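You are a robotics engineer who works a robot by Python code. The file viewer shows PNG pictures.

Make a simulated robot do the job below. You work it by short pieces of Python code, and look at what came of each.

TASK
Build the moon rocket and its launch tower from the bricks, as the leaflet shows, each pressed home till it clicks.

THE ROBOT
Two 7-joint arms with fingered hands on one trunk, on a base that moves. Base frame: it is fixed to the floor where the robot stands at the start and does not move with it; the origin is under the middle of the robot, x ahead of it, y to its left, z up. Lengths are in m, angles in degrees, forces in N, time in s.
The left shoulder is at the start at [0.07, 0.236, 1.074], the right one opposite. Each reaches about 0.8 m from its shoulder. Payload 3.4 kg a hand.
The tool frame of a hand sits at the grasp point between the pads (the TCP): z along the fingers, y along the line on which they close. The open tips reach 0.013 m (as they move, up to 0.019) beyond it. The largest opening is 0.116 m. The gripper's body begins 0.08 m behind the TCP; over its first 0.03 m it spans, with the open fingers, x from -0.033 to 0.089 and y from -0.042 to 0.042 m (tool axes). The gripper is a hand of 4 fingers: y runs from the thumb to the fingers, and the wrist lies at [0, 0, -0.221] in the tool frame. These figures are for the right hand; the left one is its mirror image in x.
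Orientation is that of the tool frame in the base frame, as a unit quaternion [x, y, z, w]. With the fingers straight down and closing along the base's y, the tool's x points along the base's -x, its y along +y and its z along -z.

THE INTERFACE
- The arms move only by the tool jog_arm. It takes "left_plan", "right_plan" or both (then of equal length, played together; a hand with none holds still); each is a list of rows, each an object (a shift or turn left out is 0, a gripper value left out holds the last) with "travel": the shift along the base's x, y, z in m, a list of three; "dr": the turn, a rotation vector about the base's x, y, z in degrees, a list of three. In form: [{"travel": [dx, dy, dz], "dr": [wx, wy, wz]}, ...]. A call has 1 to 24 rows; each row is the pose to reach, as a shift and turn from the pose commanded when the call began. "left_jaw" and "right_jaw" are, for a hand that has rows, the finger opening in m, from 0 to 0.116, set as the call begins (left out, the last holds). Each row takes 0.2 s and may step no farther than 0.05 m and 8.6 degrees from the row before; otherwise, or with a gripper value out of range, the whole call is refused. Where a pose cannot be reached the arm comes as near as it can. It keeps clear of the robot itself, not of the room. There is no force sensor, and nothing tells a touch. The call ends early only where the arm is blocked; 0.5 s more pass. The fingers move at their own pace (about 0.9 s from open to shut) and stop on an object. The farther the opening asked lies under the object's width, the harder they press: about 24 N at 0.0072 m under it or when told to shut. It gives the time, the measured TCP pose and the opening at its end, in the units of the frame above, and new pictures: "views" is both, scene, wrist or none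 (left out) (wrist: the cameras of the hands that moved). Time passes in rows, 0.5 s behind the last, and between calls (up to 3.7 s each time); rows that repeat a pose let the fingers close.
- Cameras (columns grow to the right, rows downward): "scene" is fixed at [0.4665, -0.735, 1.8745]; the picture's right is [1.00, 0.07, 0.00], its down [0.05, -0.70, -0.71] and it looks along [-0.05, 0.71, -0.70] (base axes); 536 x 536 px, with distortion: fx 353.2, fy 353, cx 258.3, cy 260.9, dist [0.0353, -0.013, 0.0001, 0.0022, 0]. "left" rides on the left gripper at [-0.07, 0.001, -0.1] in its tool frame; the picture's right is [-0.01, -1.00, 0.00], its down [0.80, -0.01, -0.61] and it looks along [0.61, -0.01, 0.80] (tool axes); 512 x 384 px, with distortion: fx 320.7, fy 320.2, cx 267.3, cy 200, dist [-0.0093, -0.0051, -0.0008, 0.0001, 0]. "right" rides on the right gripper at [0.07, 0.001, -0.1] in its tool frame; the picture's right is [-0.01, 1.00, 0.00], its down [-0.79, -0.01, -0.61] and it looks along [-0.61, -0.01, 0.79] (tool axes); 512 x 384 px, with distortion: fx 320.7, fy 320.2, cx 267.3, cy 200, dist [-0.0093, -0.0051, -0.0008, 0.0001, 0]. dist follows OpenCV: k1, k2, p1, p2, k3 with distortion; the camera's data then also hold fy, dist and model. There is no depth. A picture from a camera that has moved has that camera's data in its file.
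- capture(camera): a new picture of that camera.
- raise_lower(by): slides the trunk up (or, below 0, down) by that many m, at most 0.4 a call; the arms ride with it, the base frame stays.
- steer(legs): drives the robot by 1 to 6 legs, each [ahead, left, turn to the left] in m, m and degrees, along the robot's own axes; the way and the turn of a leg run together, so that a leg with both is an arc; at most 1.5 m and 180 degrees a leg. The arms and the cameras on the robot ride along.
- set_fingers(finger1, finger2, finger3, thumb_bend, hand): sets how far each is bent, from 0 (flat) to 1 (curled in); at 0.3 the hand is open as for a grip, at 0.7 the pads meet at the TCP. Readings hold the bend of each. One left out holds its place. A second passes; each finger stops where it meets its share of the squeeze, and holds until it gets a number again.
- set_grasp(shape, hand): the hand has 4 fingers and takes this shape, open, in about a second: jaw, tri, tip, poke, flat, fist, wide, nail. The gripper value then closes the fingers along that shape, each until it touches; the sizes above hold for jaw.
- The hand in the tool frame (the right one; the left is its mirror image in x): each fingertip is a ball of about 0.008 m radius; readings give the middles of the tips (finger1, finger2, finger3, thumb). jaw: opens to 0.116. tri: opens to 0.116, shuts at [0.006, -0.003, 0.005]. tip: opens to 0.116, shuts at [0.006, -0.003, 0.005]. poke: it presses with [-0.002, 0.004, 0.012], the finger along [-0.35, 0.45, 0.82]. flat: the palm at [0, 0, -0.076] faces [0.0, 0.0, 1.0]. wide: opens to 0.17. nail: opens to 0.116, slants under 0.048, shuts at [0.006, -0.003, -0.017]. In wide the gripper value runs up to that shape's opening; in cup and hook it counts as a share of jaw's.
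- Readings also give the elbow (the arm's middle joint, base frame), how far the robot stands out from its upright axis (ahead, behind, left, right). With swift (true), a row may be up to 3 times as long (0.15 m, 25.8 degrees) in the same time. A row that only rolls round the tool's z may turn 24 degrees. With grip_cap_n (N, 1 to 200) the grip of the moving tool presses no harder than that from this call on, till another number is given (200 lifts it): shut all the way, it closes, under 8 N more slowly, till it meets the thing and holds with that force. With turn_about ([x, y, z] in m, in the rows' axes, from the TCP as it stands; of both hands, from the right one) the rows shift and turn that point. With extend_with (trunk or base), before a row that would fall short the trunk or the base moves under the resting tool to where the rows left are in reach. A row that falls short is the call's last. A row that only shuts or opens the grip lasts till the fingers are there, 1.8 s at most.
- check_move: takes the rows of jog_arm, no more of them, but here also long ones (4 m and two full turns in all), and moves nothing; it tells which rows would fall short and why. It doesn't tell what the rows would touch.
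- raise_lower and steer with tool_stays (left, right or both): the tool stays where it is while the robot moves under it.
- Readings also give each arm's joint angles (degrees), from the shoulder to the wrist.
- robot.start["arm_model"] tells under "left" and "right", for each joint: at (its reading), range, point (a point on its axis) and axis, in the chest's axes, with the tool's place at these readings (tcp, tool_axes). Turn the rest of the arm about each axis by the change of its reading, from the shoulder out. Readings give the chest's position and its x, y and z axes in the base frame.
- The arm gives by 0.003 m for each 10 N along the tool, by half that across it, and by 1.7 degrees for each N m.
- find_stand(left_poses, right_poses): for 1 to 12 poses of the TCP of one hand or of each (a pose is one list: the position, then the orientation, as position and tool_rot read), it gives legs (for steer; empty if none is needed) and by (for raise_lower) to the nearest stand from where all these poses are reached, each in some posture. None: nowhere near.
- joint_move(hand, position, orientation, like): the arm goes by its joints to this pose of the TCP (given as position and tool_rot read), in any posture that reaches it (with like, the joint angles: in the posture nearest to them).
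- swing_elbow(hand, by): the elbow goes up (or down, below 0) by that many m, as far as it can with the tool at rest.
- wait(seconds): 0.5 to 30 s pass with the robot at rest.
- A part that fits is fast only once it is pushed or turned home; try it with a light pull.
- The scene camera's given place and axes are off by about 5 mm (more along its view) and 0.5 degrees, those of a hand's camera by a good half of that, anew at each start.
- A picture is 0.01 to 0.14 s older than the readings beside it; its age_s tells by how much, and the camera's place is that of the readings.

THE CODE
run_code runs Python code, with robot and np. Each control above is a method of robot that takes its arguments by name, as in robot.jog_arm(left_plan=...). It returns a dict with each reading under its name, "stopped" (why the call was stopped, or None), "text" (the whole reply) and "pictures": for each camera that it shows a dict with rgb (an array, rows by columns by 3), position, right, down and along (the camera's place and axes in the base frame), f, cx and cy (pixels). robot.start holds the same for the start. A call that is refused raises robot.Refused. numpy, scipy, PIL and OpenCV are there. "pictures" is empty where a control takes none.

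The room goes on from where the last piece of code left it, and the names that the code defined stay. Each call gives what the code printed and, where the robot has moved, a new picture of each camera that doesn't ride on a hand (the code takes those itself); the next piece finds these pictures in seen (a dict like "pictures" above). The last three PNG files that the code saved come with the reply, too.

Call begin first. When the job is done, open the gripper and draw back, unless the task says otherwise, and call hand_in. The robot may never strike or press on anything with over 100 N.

Request:
begin()

```text
The code runs in /workdir/runs/start0.
time_s: 0.0
left_position: [0.3728, 0.1733, 1.1222]
left_tool_rot: [0.0, 1.0, 0.0, -0.001]
left_grip_width: 0.1158
left_shape: jaw
left_bend: [0.3, 0.3, 0.3, 0.3]
left_fingertips: [[-0.0188, 0.0662, 0.0049], [0.019, 0.0652, 0.0051], [0.0198, -0.0664, 0.0051], [-0.0188, -0.0662, 0.0046]]
left_joint angles: [125.6, 45.0, -82.0, 101.8, -55.8, 115.2, -23.5]
left_elbow: [0.2391, 0.4077, 1.2007]
right_position: [0.5516, -0.1459, 1.1555]
right_tool_rot: [0.001, 1.0, 0.001, 0.001]
right_grip_width: 0.1159
right_shape: jaw
right_bend: [0.3, 0.3, 0.3, 0.3]
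right_fingertips: [[0.019, 0.0661, 0.0046], [-0.0197, 0.0663, 0.0046], [-0.0196, -0.0664, 0.0048], [0.0195, -0.0662, 0.0047]]
right_joint angles: [128.0, 5.3, -110.6, 28.9, -57.0, 115.1, 114.2]
right_elbow: [0.2961, -0.2358, 1.2359]
trunk travel left (down, up): [-0.581, 0.359]
robot x, y, heading: [-0.0019, -0.0013, 0.3]
stands out: [0.598, 0.263, 0.477, 0.306]
chest position: [0.003, 0.0012, 1.0728]
chest axes: [[1.0, 0.0, -0.0029], [0.0, 1.0, -0.0005], [0.0029, 0.0005, 1.0]]
at 0 s; pictures: scene
```

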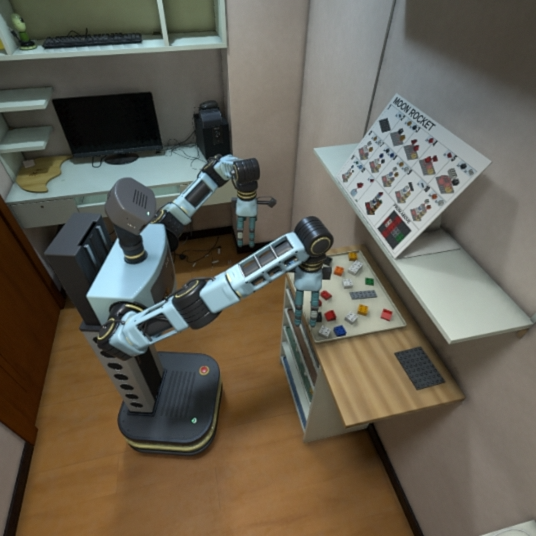

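```python
from PIL import Image
import cv2
print(robot.start.keys())
print(robot.start['arm_model'])
r=robot.capture(camera='scene'); 
im=r['pictures']['scene']['rgb']
Image.fromarray(im[80:440,280:536]).resize((1024,1440),Image.LANCZOS).save('s.png')
for c in ['left','right']:
    r=robot.capture(camera=c)
    Image.fromarray(r['pictures'][c]['rgb']).save(c+'.png')
    print({k:v for k,v in r['pictures'][c].items() if k!='rgb'})
```

```text
dict_keys(['stopped', 'text', 'time_s', 'left_position', 'left_tool_rot', 'left_grip_width', 'left_shape', 'left_bend', 'left_fingertips', 'left_joint angles', 'left_elbow', 'right_position', 'right_tool_rot', 'right_grip_width', 'right_shape', 'right_bend', 'right_fingertips', 'right_joint angles', 'right_elbow', 'trunk travel left (down, up)', 'robot x, y, heading', 'stands out', 'chest position', 'chest axes', 'pictures', 'arm_model'])
{'left': {'at': [125.61, 44.97, -81.97, 101.81, -55.83, 115.18, -23.46], 'range': [[-66.0, 170.0], [-23.0, 147.0], [-147.0, 147.0], [2.0, 144.0], [-164.0, 164.0], [-115.0, 115.0], [-172.0, 172.0]], 'point': [[0.0669, 0.1686, 0.0004], [0.0669, 0.2355, 0.0004], [0.114, 0.2935, 0.0344], [0.2378, 0.4087, 0.1286], [0.2916, 0.3438, 0.1847], [0.3655, 0.1724, 0.2727], [0.3658, 0.1724, 0.2177]], 'axis': [[0.0, -1.0, -0.0005], [-0.5846, -0.0004, 0.8113], [-0.574, -0.7066, -0.4139], [0.659, -0.0985, -0.7457], [-0.3584, 0.8305, -0.4264], [0.9173, 0.3982, 0.0047], [-0.0047, -0.001, 1.0]], 'slides': [False, False, False, False, False, False, False], 'tcp': [0.3666, 0.1726, 0.0512], 'tool_axes': [[-1.0, -0.0002, -0.0047], [-0.0002, 1.0, 0.001], [0.0047, 0.001, -1.0]]}, 'right': {'at': [128.04, 5.29, -110.63, 28.93, -57.03, 115.1, 114.22], 'range': [[-66.0, 170.0], [-23.0, 147.0], [-147.0, 147.0], [2.0, 144.0], [-164.0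, 164.0], [-115.0, 115.0], [-172.0, 172.0]], 'point': [[0.0669, -0.1697, 0.0002], [0.0669, -0.2366, 0.0002], [0.1311, -0.2442, 0.0507], [0.2891, -0.2352, 0.1622], [0.3727, -0.224, 0.2182], [0.5426, -0.1477, 0.3072], [0.543, -0.1476, 0.2522]], 'axis': [[0.0, -1.0, -0.0005], [0.6185, 0.0004, -0.7858], [0.7824, -0.0925, 0.6158], [-0.5533, 0.3504, 0.7557], [0.823, 0.3698, 0.4312], [-0.4088, 0.9126, -0.0023], [0.008, 0.0011, -1.0]], 'slides': [False, False, False, False, False, False, False], 'tcp': [0.5443, -0.1474, 0.0858], 'tool_axes': [[-1.0, 0.0015, -0.008], [0.0015, 1.0, 0.0011], [0.008, 0.0011, -1.0]]}}
{'position': array([0.4441, 0.1744, 1.2212]), 'right': array([ 0.0099, -1.    ,  0.0011]), 'down': array([-0.7936, -0.0071,  0.6084]), 'along': array([-0.6083, -0.0069, -0.7936]), 'f': 320.7, 'cx': 267.3, 'cy': 200.0, 'fy': 320.2, 'dist': array([-0.0093, -0.0051, -0.0008,  0.0001,  0.    ]), 'model': 'radial', 'age_s': 0.118}
{'position': array([ 0.4816, -0.1449,  1.2552]), 'right': array([ 1.120e-02,  9.999e-01, -2.000e-04]), 'down': array([ 0.7939, -0.0088,  0.608 ]), 'along': array([ 0.6079, -0.007 , -0.7939]), 'f': 320.7, 'cx': 267.3, 'cy': 200.0, 'fy': 320.2, 'dist': array([-0.0093, -0.0051, -0.0008,  0.0001,  0.    ]), 'model': 'radial', 'age_s': 0.133}
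at 0 s; pictures: s.png, left.png, right.png
```

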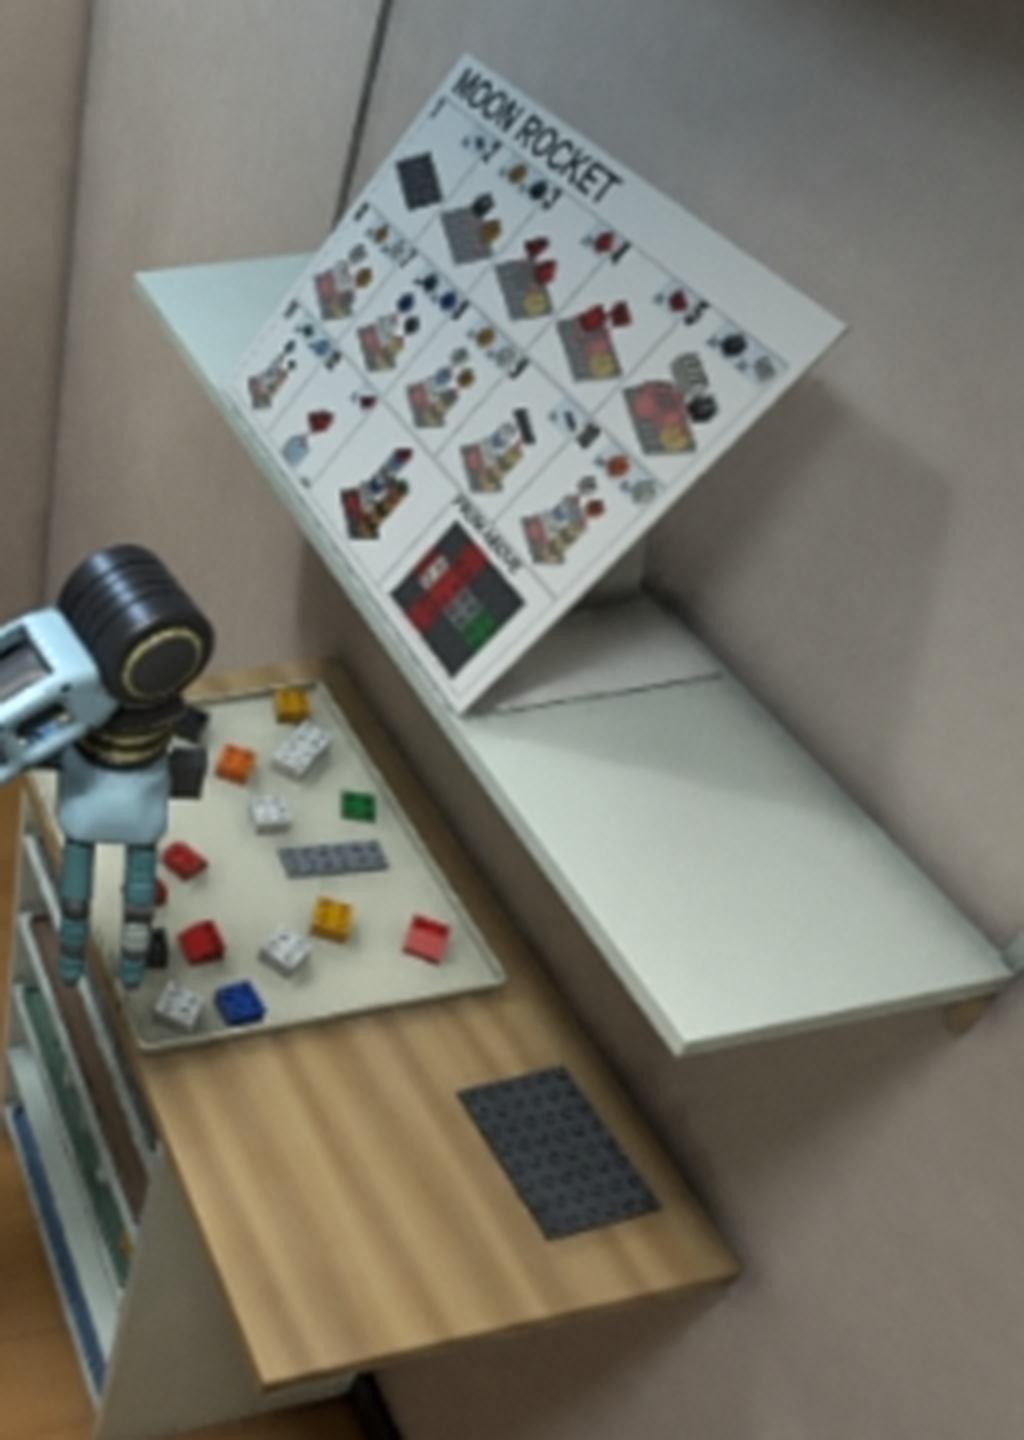

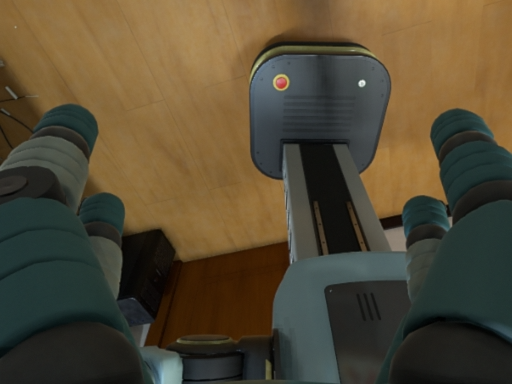

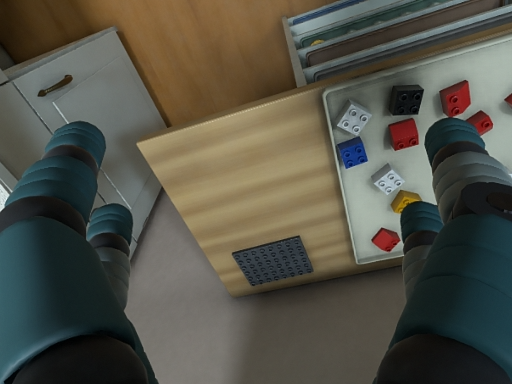

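```python
from scipy.spatial.transform import Rotation as R
import time
np.set_printoptions(precision=4,suppress=True,linewidth=160)
def Kof(p): return np.array([[p['f'],0,p['cx']],[0,p.get('fy',p['f']),p['cy']],[0,0,1.]])
def Rc(p):
    M=np.array([p['right'],p['down'],p['along']],float).T
    u,s,vt=np.linalg.svd(M); return u@vt
def ray(p,uv):
    n=cv2.undistortPoints(np.array([[uv]],float),Kof(p),np.array(p['dist'],float))[0,0]
    d=Rc(p)@np.array([n[0],n[1],1.]); return np.array(p['position'],float),d/np.linalg.norm(d)
def proj(p,X):
    X=np.atleast_2d(np.array(X,float)); Y=(X-p['position'])@Rc(p)
    uv,_=cv2.projectPoints(Y,np.zeros(3),np.zeros(3),Kof(p),np.array(p['dist'],float)); return uv[:,0]
def onz(p,uv,z):
    o,d=ray(p,uv); return o+d*(z-o[2])/d[2]
def tri(obs):
    A=np.zeros((3,3));b=np.zeros(3)
    rs=[ray(p,uv) for p,uv in obs]
    for o,d in rs:
        M=np.eye(3)-np.outer(d,d);A+=M;b+=M@o
    X=np.linalg.solve(A,b)
    return X,[np.linalg.norm(np.cross(X-o,d)) for o,d in rs]
S0=robot.capture(camera='scene')['pictures']['scene']; R0=robot.capture(camera='right')['pictures']['right']
def s(u,v): return (280+(u+.5)/4-.5,80+(v+.5)/4-.5)
for a,b in [(s(265,1382),(138,143)),(s(738,1270),(232,296)),(s(458,1094),(300,236)),(s(564,1067),(313,271)),(s(661,1209),(251,286)),(s(553,1240),(232,253)),(s(240,1000),(352,151))]:
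    print(tri([(S0,a),(R0,b)]))
```

```text
(array([ 0.687 , -0.3298,  0.8486]), [np.float64(0.002605636455269394), np.float64(0.002605636455269284)])
(array([ 1.0379, -0.2247,  0.8515]), [np.float64(0.0013029755933459213), np.float64(0.0013029755933458818)])
(array([ 0.8649, -0.0942,  0.8551]), [np.float64(0.001614969593135306), np.float64(0.0016149695931354014)])
(array([ 0.9538, -0.0651,  0.8582]), [np.float64(0.0009596378470940124), np.float64(0.0009596378470938721)])
(array([ 0.9939, -0.184 ,  0.8595]), [np.float64(0.0022917566002810465), np.float64(0.00229175660028095)])
(array([ 0.9084, -0.2137,  0.8539]), [np.float64(0.00043171008626067387), np.float64(0.00043171008626083666)])
(array([ 0.6922, -0.0334,  0.8762]), [np.float64(0.0015415708729816103), np.float64(0.0015415708729816535)])
at 0 s; pictures: none, as the robot has not moved
```

```python
a=np.radians(17.5); nW=np.array([np.cos(a),np.sin(a),0]); tW=np.array([-np.sin(a),np.cos(a),0]); pW=np.array([1.0379,-0.2247,0.85])
def onplane(p,uv,P,n):
    o,d=ray(p,uv); return o+d*((P-o)@n)/(d@n)
for off in [0,0.02]:
    X=onplane(S0,s(1010,975),pW+off*nW,nW); print(X)
    z=X[2]
    for uv in [s(680,1045),s(135,273),s(460,712),s(218,385),s(645,590),s(720,675)]:
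        Y=onz(S0,uv,z); print('  ',Y,(Y-pW)@nW,(Y-pW)@tW)
for uv in [s(265,1382),s(738,1270),s(340,660),s(148,1050),s(505,985),s(318,682)]:
    Y=onz(S0,uv,0.853); print('  ',Y,(Y-pW)@nW,(Y-pW)@tW)
Image.fromarray(S0['rgb']).resize((1340,1340),Image.LANCZOS).save('s.png')
```

```text
[ 1.0382 -0.2256  1.2182]
   [ 0.8452 -0.2848  1.2182] -0.20187821967563635 0.0006162406688153788
   [0.5955 0.5738 1.2182] -0.1817999097917645 0.8945649838183259
   [ 0.7832 -0.0325  1.2182] -0.1851146316028921 0.2598664295177866
   [0.6587 0.3714 1.2182] -0.18234536215470862 0.6825475782763826
   [0.9416 0.1057 1.2182] 0.007506543877580851 0.3440284769565169
   [0.9643 0.0156 1.2182] 0.002103198154005589 0.25130183161218766
[ 1.0546 -0.211   1.1994]
   [ 0.856  -0.2719  1.1994] -0.1876593494949638 0.009650401152541224
   [0.5992 0.6113 1.1994] -0.16700606269591095 0.9291989031283148
   [ 0.7923 -0.0124  1.1994] -0.17041570726361857 0.27632466477207995
   [0.6643 0.4031 1.1994] -0.16756713502482012 0.7111100147519959
   [0.9552 0.1297 1.1994] 0.02772150666415792 0.3628968371013776
   [0.9786 0.0371 1.1994] 0.0221634268482331 0.2675148048841724
   [ 0.6836 -0.3327  0.853 ] -0.37037773306054517 0.0035311368921315625
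   [ 1.036  -0.2266  0.853 ] -0.0023753653019946822 -0.0012692906945294899
   [0.8486 0.4319 0.853 ] 0.01688711397100009 0.6831595022800677
   [ 0.6175 -0.0709  0.853 ] -0.3547159745266208 0.2730828559060747
   [0.9268 0.0161 0.853 ] -0.03351808058920302 0.2630526088847181
   [0.8204 0.3951 0.853 ] -0.021080971812854076 0.6565344831792598
at 0 s; pictures: s.png
```

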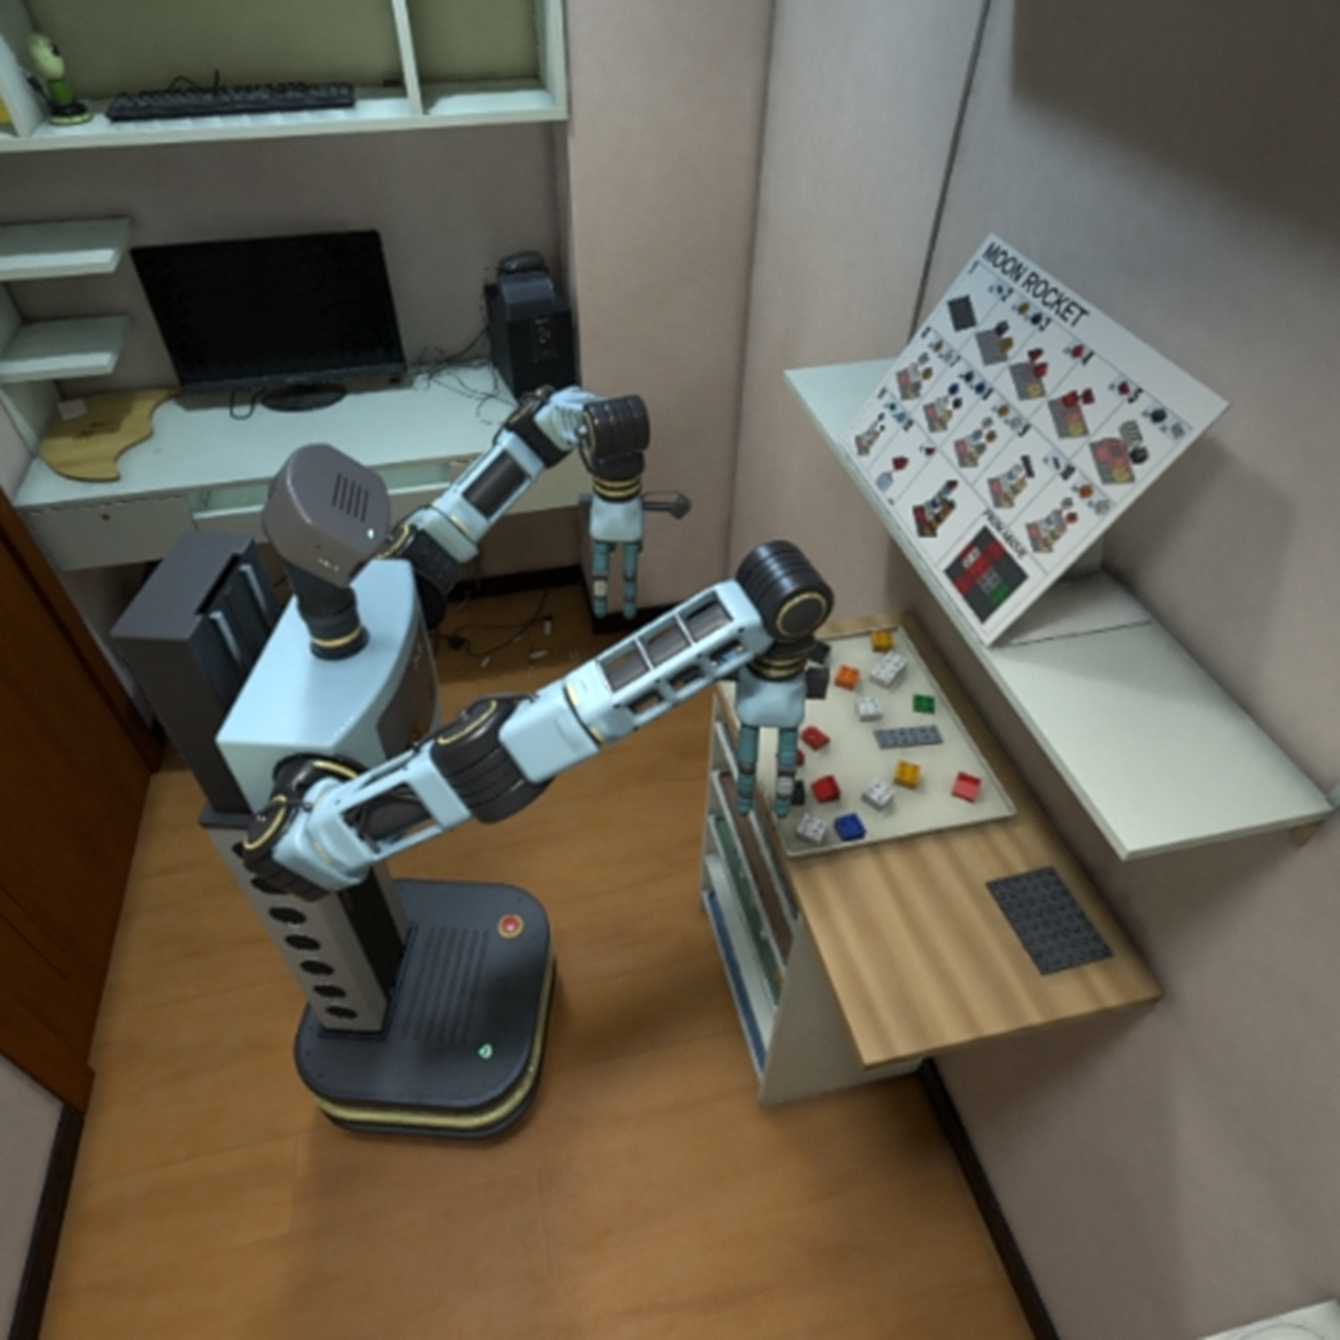

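```python
for uv,t in [(s(848,325),0.268),(s(465,53),0.697)]:
    X=onplane(S0,uv,pW+t*tW,tW); print(X,(X-pW)@nW)
ST=dict(robot.start)
def upd(r):
    global ST
    for k,v in r.items():
        if k not in('pictures',): ST[k]=v
    return r
def pose(h): return np.array(ST[h+'_position'],float),R.from_quat(ST[h+'_tool_rot'])
def rows_to(p0,R0_,p1,R1,step=0.04,astep=7.5):
    d=np.array(p1)-p0; rv=(R1*R0_.inv()).as_rotvec(degrees=True)
    n=int(max(1,np.ceil(np.linalg.norm(d)/step),np.ceil(np.linalg.norm(rv)/astep)))
    return [dict(travel=(d*(i+1)/n).tolist(),dr=(rv*(i+1)/n).tolist()) for i in range(n)]
def show(h):
    p,Rr=pose(h); print(h,p,'z',Rr.as_matrix()[:,2],'y',Rr.as_matrix()[:,1],'w',ST[h+'_grip_width'],'q',ST[h+'_joint angles'],'el',ST[h+'_elbow'],'stop',ST['stopped'])
RD=R.from_quat([0,1,0,0])
def ori(yaw,pitch=0,spin=0):
    # pitch: fingers tilt from down toward heading yaw; spin about tool z
    return R.from_euler('z',yaw,degrees=True)*R.from_euler('y',-pitch,degrees=True)*RD*R.from_euler('z',spin,degrees=True)
CAMT={'right':np.array([0.07,0.001,-0.1]),'left':np.array([-0.07,0.001,-0.1])}
Rt=ori(17.5,25)
print(Rt.as_matrix())
cen=pW+0.48*tW-0.11*nW; cen[2]=1.34
al=Rt.apply([-0.61,0,0.79]); print(al)
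for D in [0.36,0.25]:
    tcp=cen-al*D-Rt.apply(CAMT['right']); print(tcp)
    p,Rr=pose('right')
    print(robot.check_move(right_plan=[dict(travel=(tcp-p).tolist(),dr=(Rt*Rr.inv()).as_rotvec(degrees=True).tolist())])['text'])
```

```text
[0.9364 0.0243 1.4726] -0.021879349317930695
[0.8118 0.4348 1.4729] -0.01728779492031731
[[-0.8644 -0.3007  0.4031]
 [-0.2725  0.9537  0.1271]
 [-0.4226  0.     -0.9063]]
[ 0.8457  0.2666 -0.4582]
[0.5853 0.1348 1.4439]
right hand would fall short: row 1 (row 1: joint 3, 6 at its end (1 is at the shoulder); short by 0.383 m and 29.0 degrees; no clear posture reaches the last pose from here; it does with the base 0.071 m ahead and 0.071 to the left and the trunk moved by 0.3; with extend_with the robot looks for a place from which the rows are in reach)
right fingertips at the last pose, as now bent (base frame): [[0.548, 0.192, 1.433], [0.581, 0.202, 1.449], [0.621, 0.077, 1.449], [0.588, 0.066, 1.433]]
[0.6783 0.1642 1.3935]
right hand would fall short: row 1 (row 1: joint 3, 6 at its end (1 is at the shoulder); short by 0.396 m and 29.0 degrees; no clear posture reaches the last pose from here; it does with the base 0.141 m ahead and 0.141 to the left and the trunk moved by 0.3; with extend_with the robot looks for a place from which the rows are in reach)
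right fingertips at the last pose, as now bent (base frame): [[0.641, 0.222, 1.382], [0.674, 0.232, 1.398], [0.714, 0.106, 1.398], [0.681, 0.096, 1.382]]
at 0 s; pictures: scene
```

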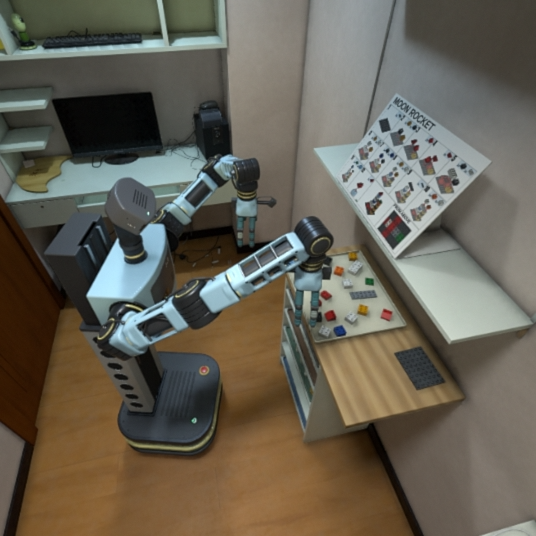

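```python
AM=robot.start['arm_model']
def chest(): return np.array(ST['chest position'],float),np.array(ST['chest axes'],float).T
def fk(h,q,full=False):
    m=AM[h]; Rm=np.eye(3); t=np.zeros(3); pts=[];axs=[]
    for i in range(7):
        a=np.array(m['axis'][i]);a=a/np.linalg.norm(a); p=np.array(m['point'][i])
        pts.append(Rm@p+t); axs.append(Rm@a)
        Ri=R.from_rotvec(a*np.radians(q[i]-m['at'][i])).as_matrix()
        t=t+Rm@(p-Ri@p); Rm=Rm@Ri
    P=Rm@np.array(m['tcp'])+t; Q=Rm@np.array(m['tool_axes']).T
    return (P,Q,np.array(pts),np.array(axs)) if full else (P,Q)
for h in ['left','right']:
    P,Q=fk(h,ST[h+'_joint angles']); c,A=chest(); print(c+A@P,ST[h+'_position'])
Rt=ori(17.5,100)
al=Rt.apply([0.61,0,0.8]); print(al)
for D in [0.40,0.25]:
    tcp=cen-al*D-Rt.apply(CAMT['left']); print(tcp)
    p,Rr=pose('left')
    print(robot.check_move(left_plan=[dict(travel=(tcp-p).tolist(),dr=(Rt*Rr.inv()).as_rotvec(degrees=True).tolist())])['text'])
```

```text
[0.3697 0.1741 1.1227] [0.3728, 0.1733, 1.1222]
[ 0.5476 -0.1461  1.1569] [0.5516, -0.1459, 1.1555]
[ 0.8524  0.2688 -0.4618]
[0.5535 0.1248 1.4732]
every row is in reach
left fingertips at the last pose, as now bent (base frame): [[0.534, 0.188, 1.494], [0.541, 0.19, 1.457], [0.58, 0.064, 1.457], [0.574, 0.062, 1.494]]
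[0.6814 0.1651 1.4039]
every row is in reach
left fingertips at the last pose, as now bent (base frame): [[0.662, 0.228, 1.425], [0.668, 0.23, 1.387], [0.708, 0.105, 1.387], [0.702, 0.102, 1.425]]
at 0 s; pictures: scene
```

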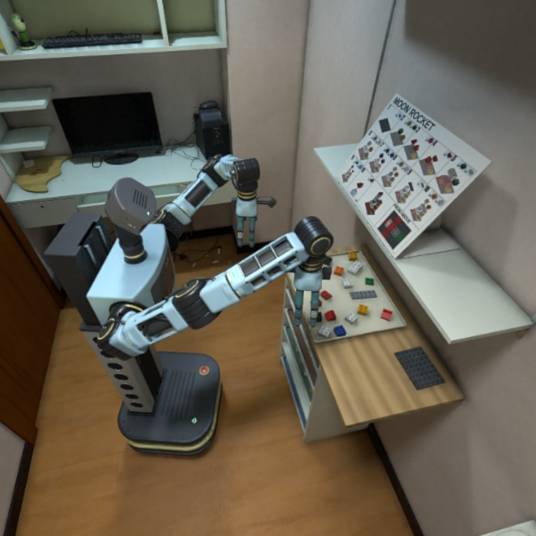

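```python
def goto(h,p1,R1=None,jaw=None,step=0.04,astep=7.5,views='none',**kw):
    p0,R0_=pose(h)
    if R1 is None: R1=R0_
    n=len(rows_to(p0,R0_,p1,R1,step,astep)); k=int(np.ceil(n/24))
    for j in range(k):
        pj=p0+(np.array(p1)-p0)*(j+1)/k; Rj=R.from_rotvec((R1*R0_.inv()).as_rotvec()*(j+1)/k)*R0_
        pc,Rcur=pose(h)
        rows=rows_to(pc,Rcur,pj,Rj,step*1.1,astep*1.1)
        a={h+'_plan':rows,'views':views if j==k-1 else 'none'}; a.update(kw)
        if jaw is not None: a[h+'_jaw']=jaw
        r=upd(robot.jog_arm(**a))
        if r['stopped']: print('STOP',r['stopped']); break
    return r
def cap(c): return robot.capture(camera=c)['pictures'][c]
def sv(p,name,k=2,box=None):
    im=p['rgb'] if isinstance(p,dict) else p
    if box: im=im[box[1]:box[3],box[0]:box[2]]
    Image.fromarray(im).resize((int(im.shape[1]*k),int(im.shape[0]*k)),Image.BICUBIC).save(name)
tcp=cen-al*0.36-Rt.apply(CAMT['left'])
r=goto('left',tcp,Rt); show('left')
upd(robot.set_grasp(shape='wide',hand='left'))
L=[cap('left')]; sv(L[0],'a.png',2.5)
```

```text
left [0.5886 0.1355 1.454 ] z [0.9396 0.2973 0.1693] y [-0.3013  0.9535 -0.0019] w 0.1158 q [148.0, 19.3, -104.0, 76.2, -133.4, 74.3, -17.2] el [0.219, 0.3003, 1.2972] stop None
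at 4 s; pictures: scene, a.png
```

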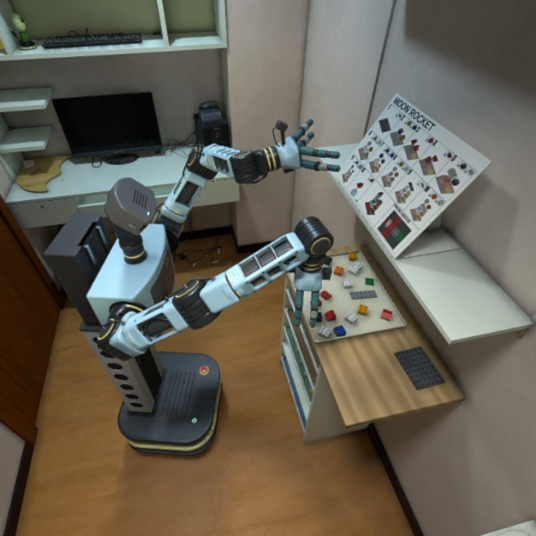

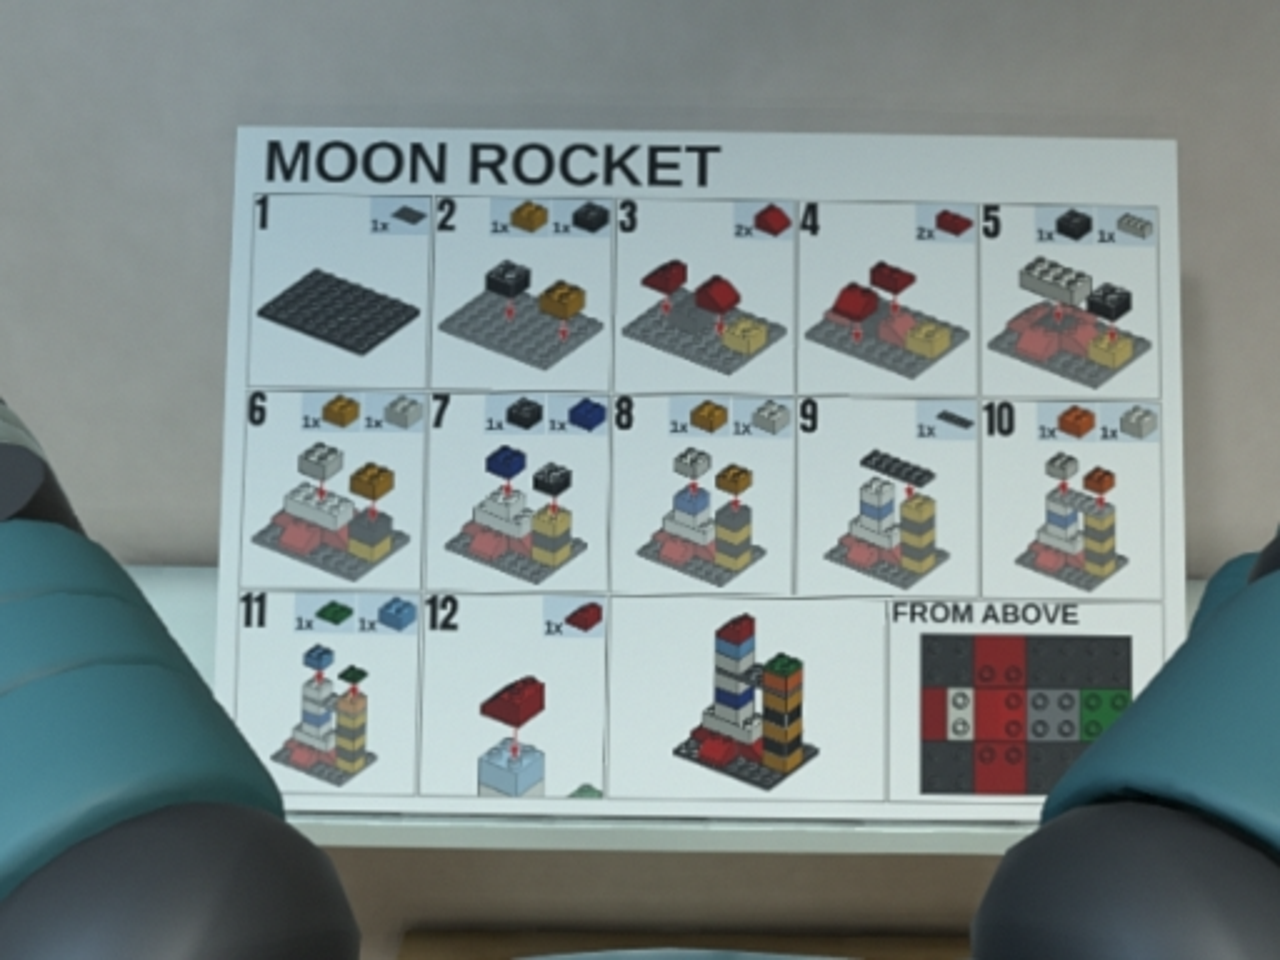

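```python
for a_,b_ in [((238/2.5,127/2.5),s(465,53)),((1177/2.5,141/2.5),s(848,325))]:
    print(tri([(L[0],a_),(S0,b_)]))
upL=np.array([0,0,0.26])+0.165*nW; upL/=np.linalg.norm(upL)
LV={}
for nm,(dt,du) in {'tl':(0.11,0.045),'tr':(-0.10,0.045)}.items():
    tcp=cen+dt*tW+du*upL-al*0.22-Rt.apply(CAMT['left'])
    p,Rr=pose('left')
    print(tcp,robot.check_move(left_plan=[dict(travel=(tcp-p).tolist(),dr=(Rt*Rr.inv()).as_rotvec(degrees=True).tolist())])['text'])
```

```text
(array([0.801 , 0.4009, 1.4863]), [np.float64(0.0017824786334990905), np.float64(0.0017824786334990667)])
(array([0.9232, 0.003 , 1.4845]), [np.float64(0.000573119715296716), np.float64(0.0005731197152966581)])
[0.6969 0.2854 1.428 ] every row is in reach
left fingertips at the last pose, as now bent (base frame): [[0.651, 0.371, 1.446], [0.658, 0.373, 1.408], [0.714, 0.194, 1.409], [0.707, 0.191, 1.446]]
[0.76   0.0851 1.428 ] left hand would fall short: row 1 (row 1: the arm is stretched; short by 0.045 m and 0.0 degrees; the last pose is in reach with the trunk moved by 0.1 m; with extend_with the robot looks for a place from which the rows are in reach)
left fingertips at the last pose, as now bent (base frame): [[0.714, 0.171, 1.446], [0.721, 0.173, 1.408], [0.777, -0.007, 1.409], [0.77, -0.009, 1.446]]
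at 4 s; pictures: scene
```

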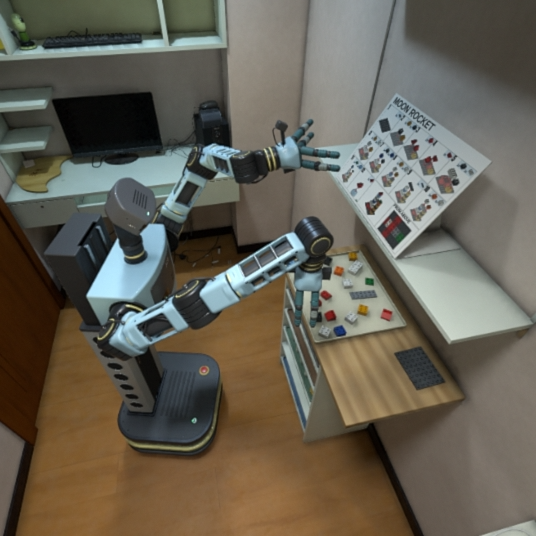

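```python
upd(robot.raise_lower(by=0.2,tool_stays='left')); show('left'); show('right')
cen=pW+0.46*tW-0.117*nW; cen[2]=1.355
for nm,(dt,du) in {'tl':(0.11,0.03),'tc':(0.0,0.03),'tr':(-0.10,0.03)}.items():
    tcp=cen+dt*tW+du*upL-al*0.205-Rt.apply(CAMT['left'])
    goto('left',tcp,Rt); show('left'); LV[nm]=cap('left'); sv(LV[nm],nm+'.png',2.5)
```

```text
left [0.5885 0.1353 1.4545] z [0.9393 0.2956 0.1742] y [-0.3005  0.9538  0.0017] w 0.1701 q [138.6, 28.2, -114.7, 110.3, -150.4, 88.2, 11.2] el [0.2463, 0.3405, 1.4561] stop None
right [ 0.5507 -0.1469  1.3554] z [ 0.     0.002 -1.   ] y [0.002 1.    0.002] w 0.1159 q [128.0, 4.9, -110.5, 28.3, -57.2, 115.5, 114.0] el [0.2963, -0.2352, 1.4338] stop None
left [0.7    0.2661 1.4242] z [0.9397 0.2944 0.174 ] y [-0.2991  0.9542  0.0005] w 0.1701 q [133.1, 38.1, -127.5, 94.4, -164.0, 62.8, 15.3] el [0.2512, 0.3869, 1.4171] stop None
left [0.735  0.1594 1.4228] z [0.9384 0.2983 0.1742] y [-0.3032  0.9529  0.0015] w 0.1701 q [125.2, 18.0, -122.2, 77.0, -158.0, 66.3, 14.4] el [0.297, 0.2952, 1.4147] stop None
left [0.7644 0.0668 1.4233] z [0.9396 0.296  0.1719] y [-0.2999  0.954  -0.0036] w 0.1701 q [116.8, -2.4, -118.3, 50.2, -153.8, 63.3, 8.6] el [0.3188, 0.1995, 1.3859] stop None
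at 14 s; pictures: scene, tl.png, tc.png, tr.png
```

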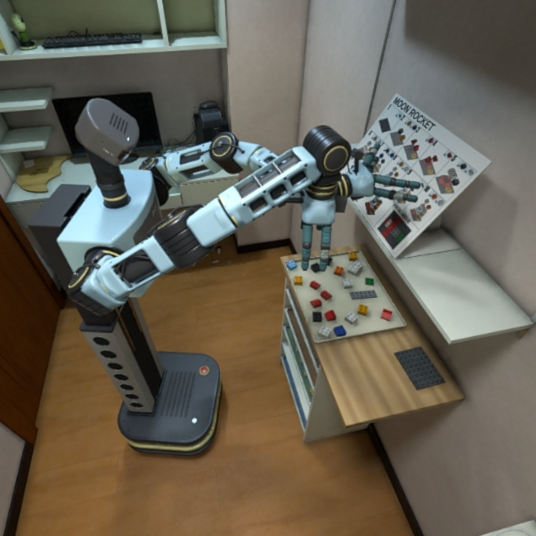

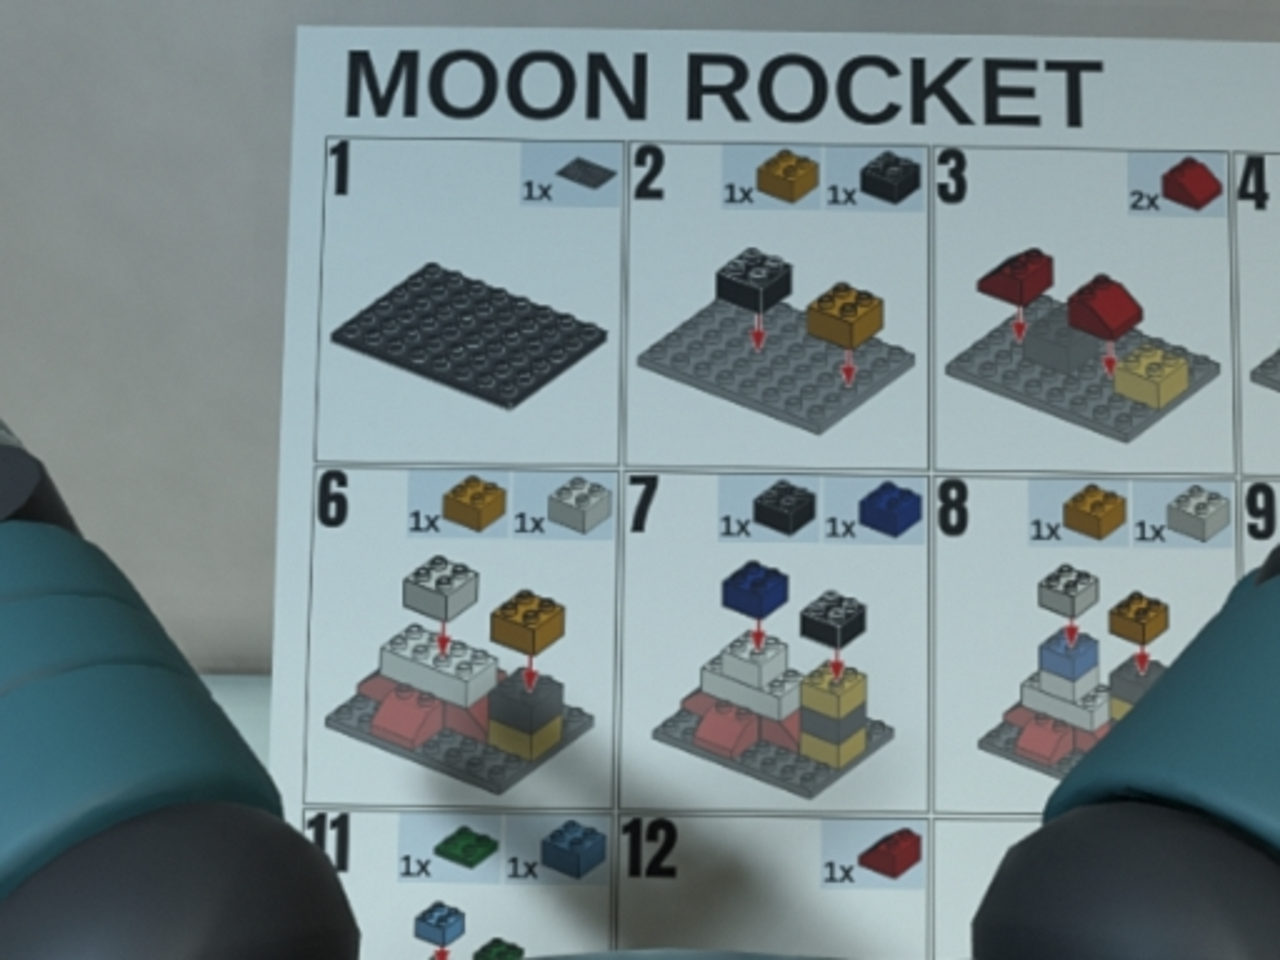

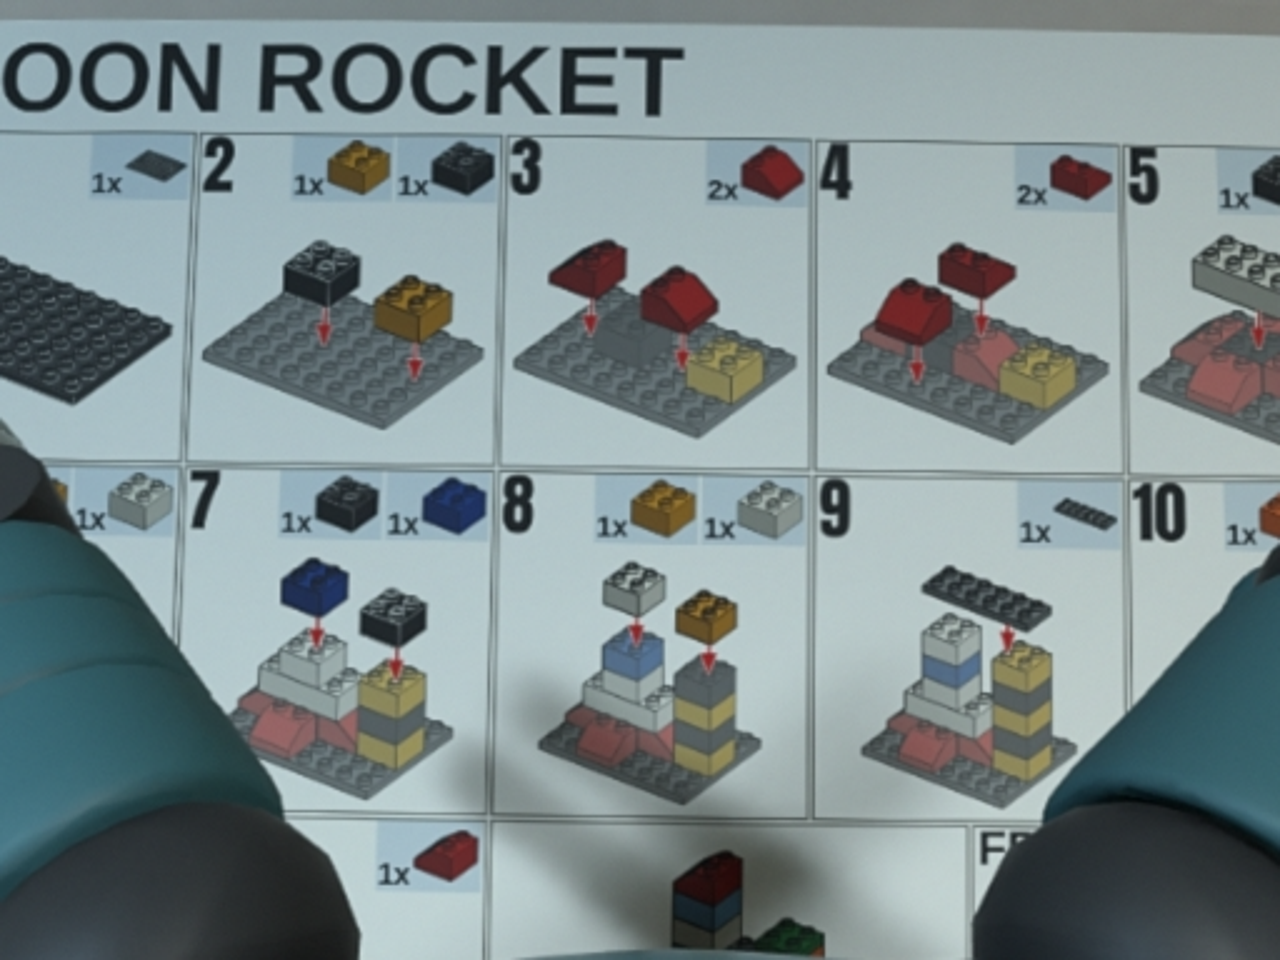

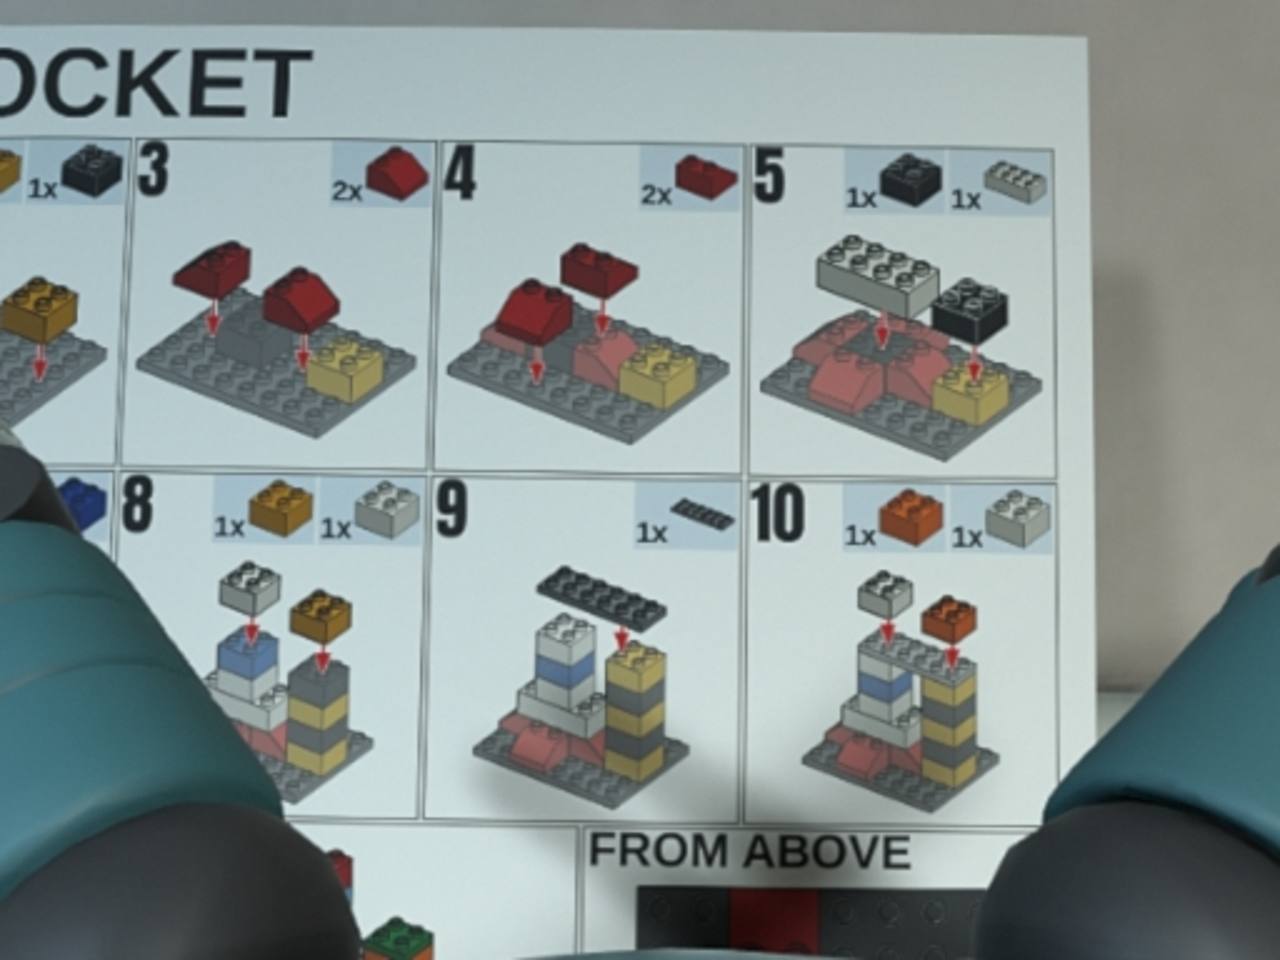

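```python
for nm,(dt,du) in {'br':(-0.10,-0.08),'bc':(0.0,-0.08),'bl':(0.11,-0.08)}.items():
    tcp=cen+dt*tW+du*upL-al*0.205-Rt.apply(CAMT['left'])
    goto('left',tcp,Rt); show('left'); LV[nm]=cap('left'); sv(LV[nm],nm+'.png',2.5)
```

```text
left [0.7074 0.048  1.3318] z [0.9376 0.2994 0.1771] y [-0.3046  0.9525  0.0023] w 0.1701 q [116.2, 1.3, -123.1, 74.2, -158.4, 80.7, 22.5] el [0.3241, 0.2196, 1.3815] stop None
left [0.6784 0.1438 1.3301] z [0.9404 0.2936 0.1715] y [-0.297   0.9549 -0.0061] w 0.1701 q [123.2, 20.1, -127.3, 97.0, -164.0, 82.5, 27.3] el [0.3014, 0.3089, 1.4042] stop None
left [0.6488 0.2364 1.3315] z [0.9381 0.3024 0.1689] y [-0.3073  0.9516  0.0034] w 0.1701 q [140.0, 28.8, -146.0, 111.4, -164.2, 76.8, 37.6] el [0.246, 0.3537, 1.4477] stop None
at 18 s; pictures: scene, br.png, bc.png, bl.png
```

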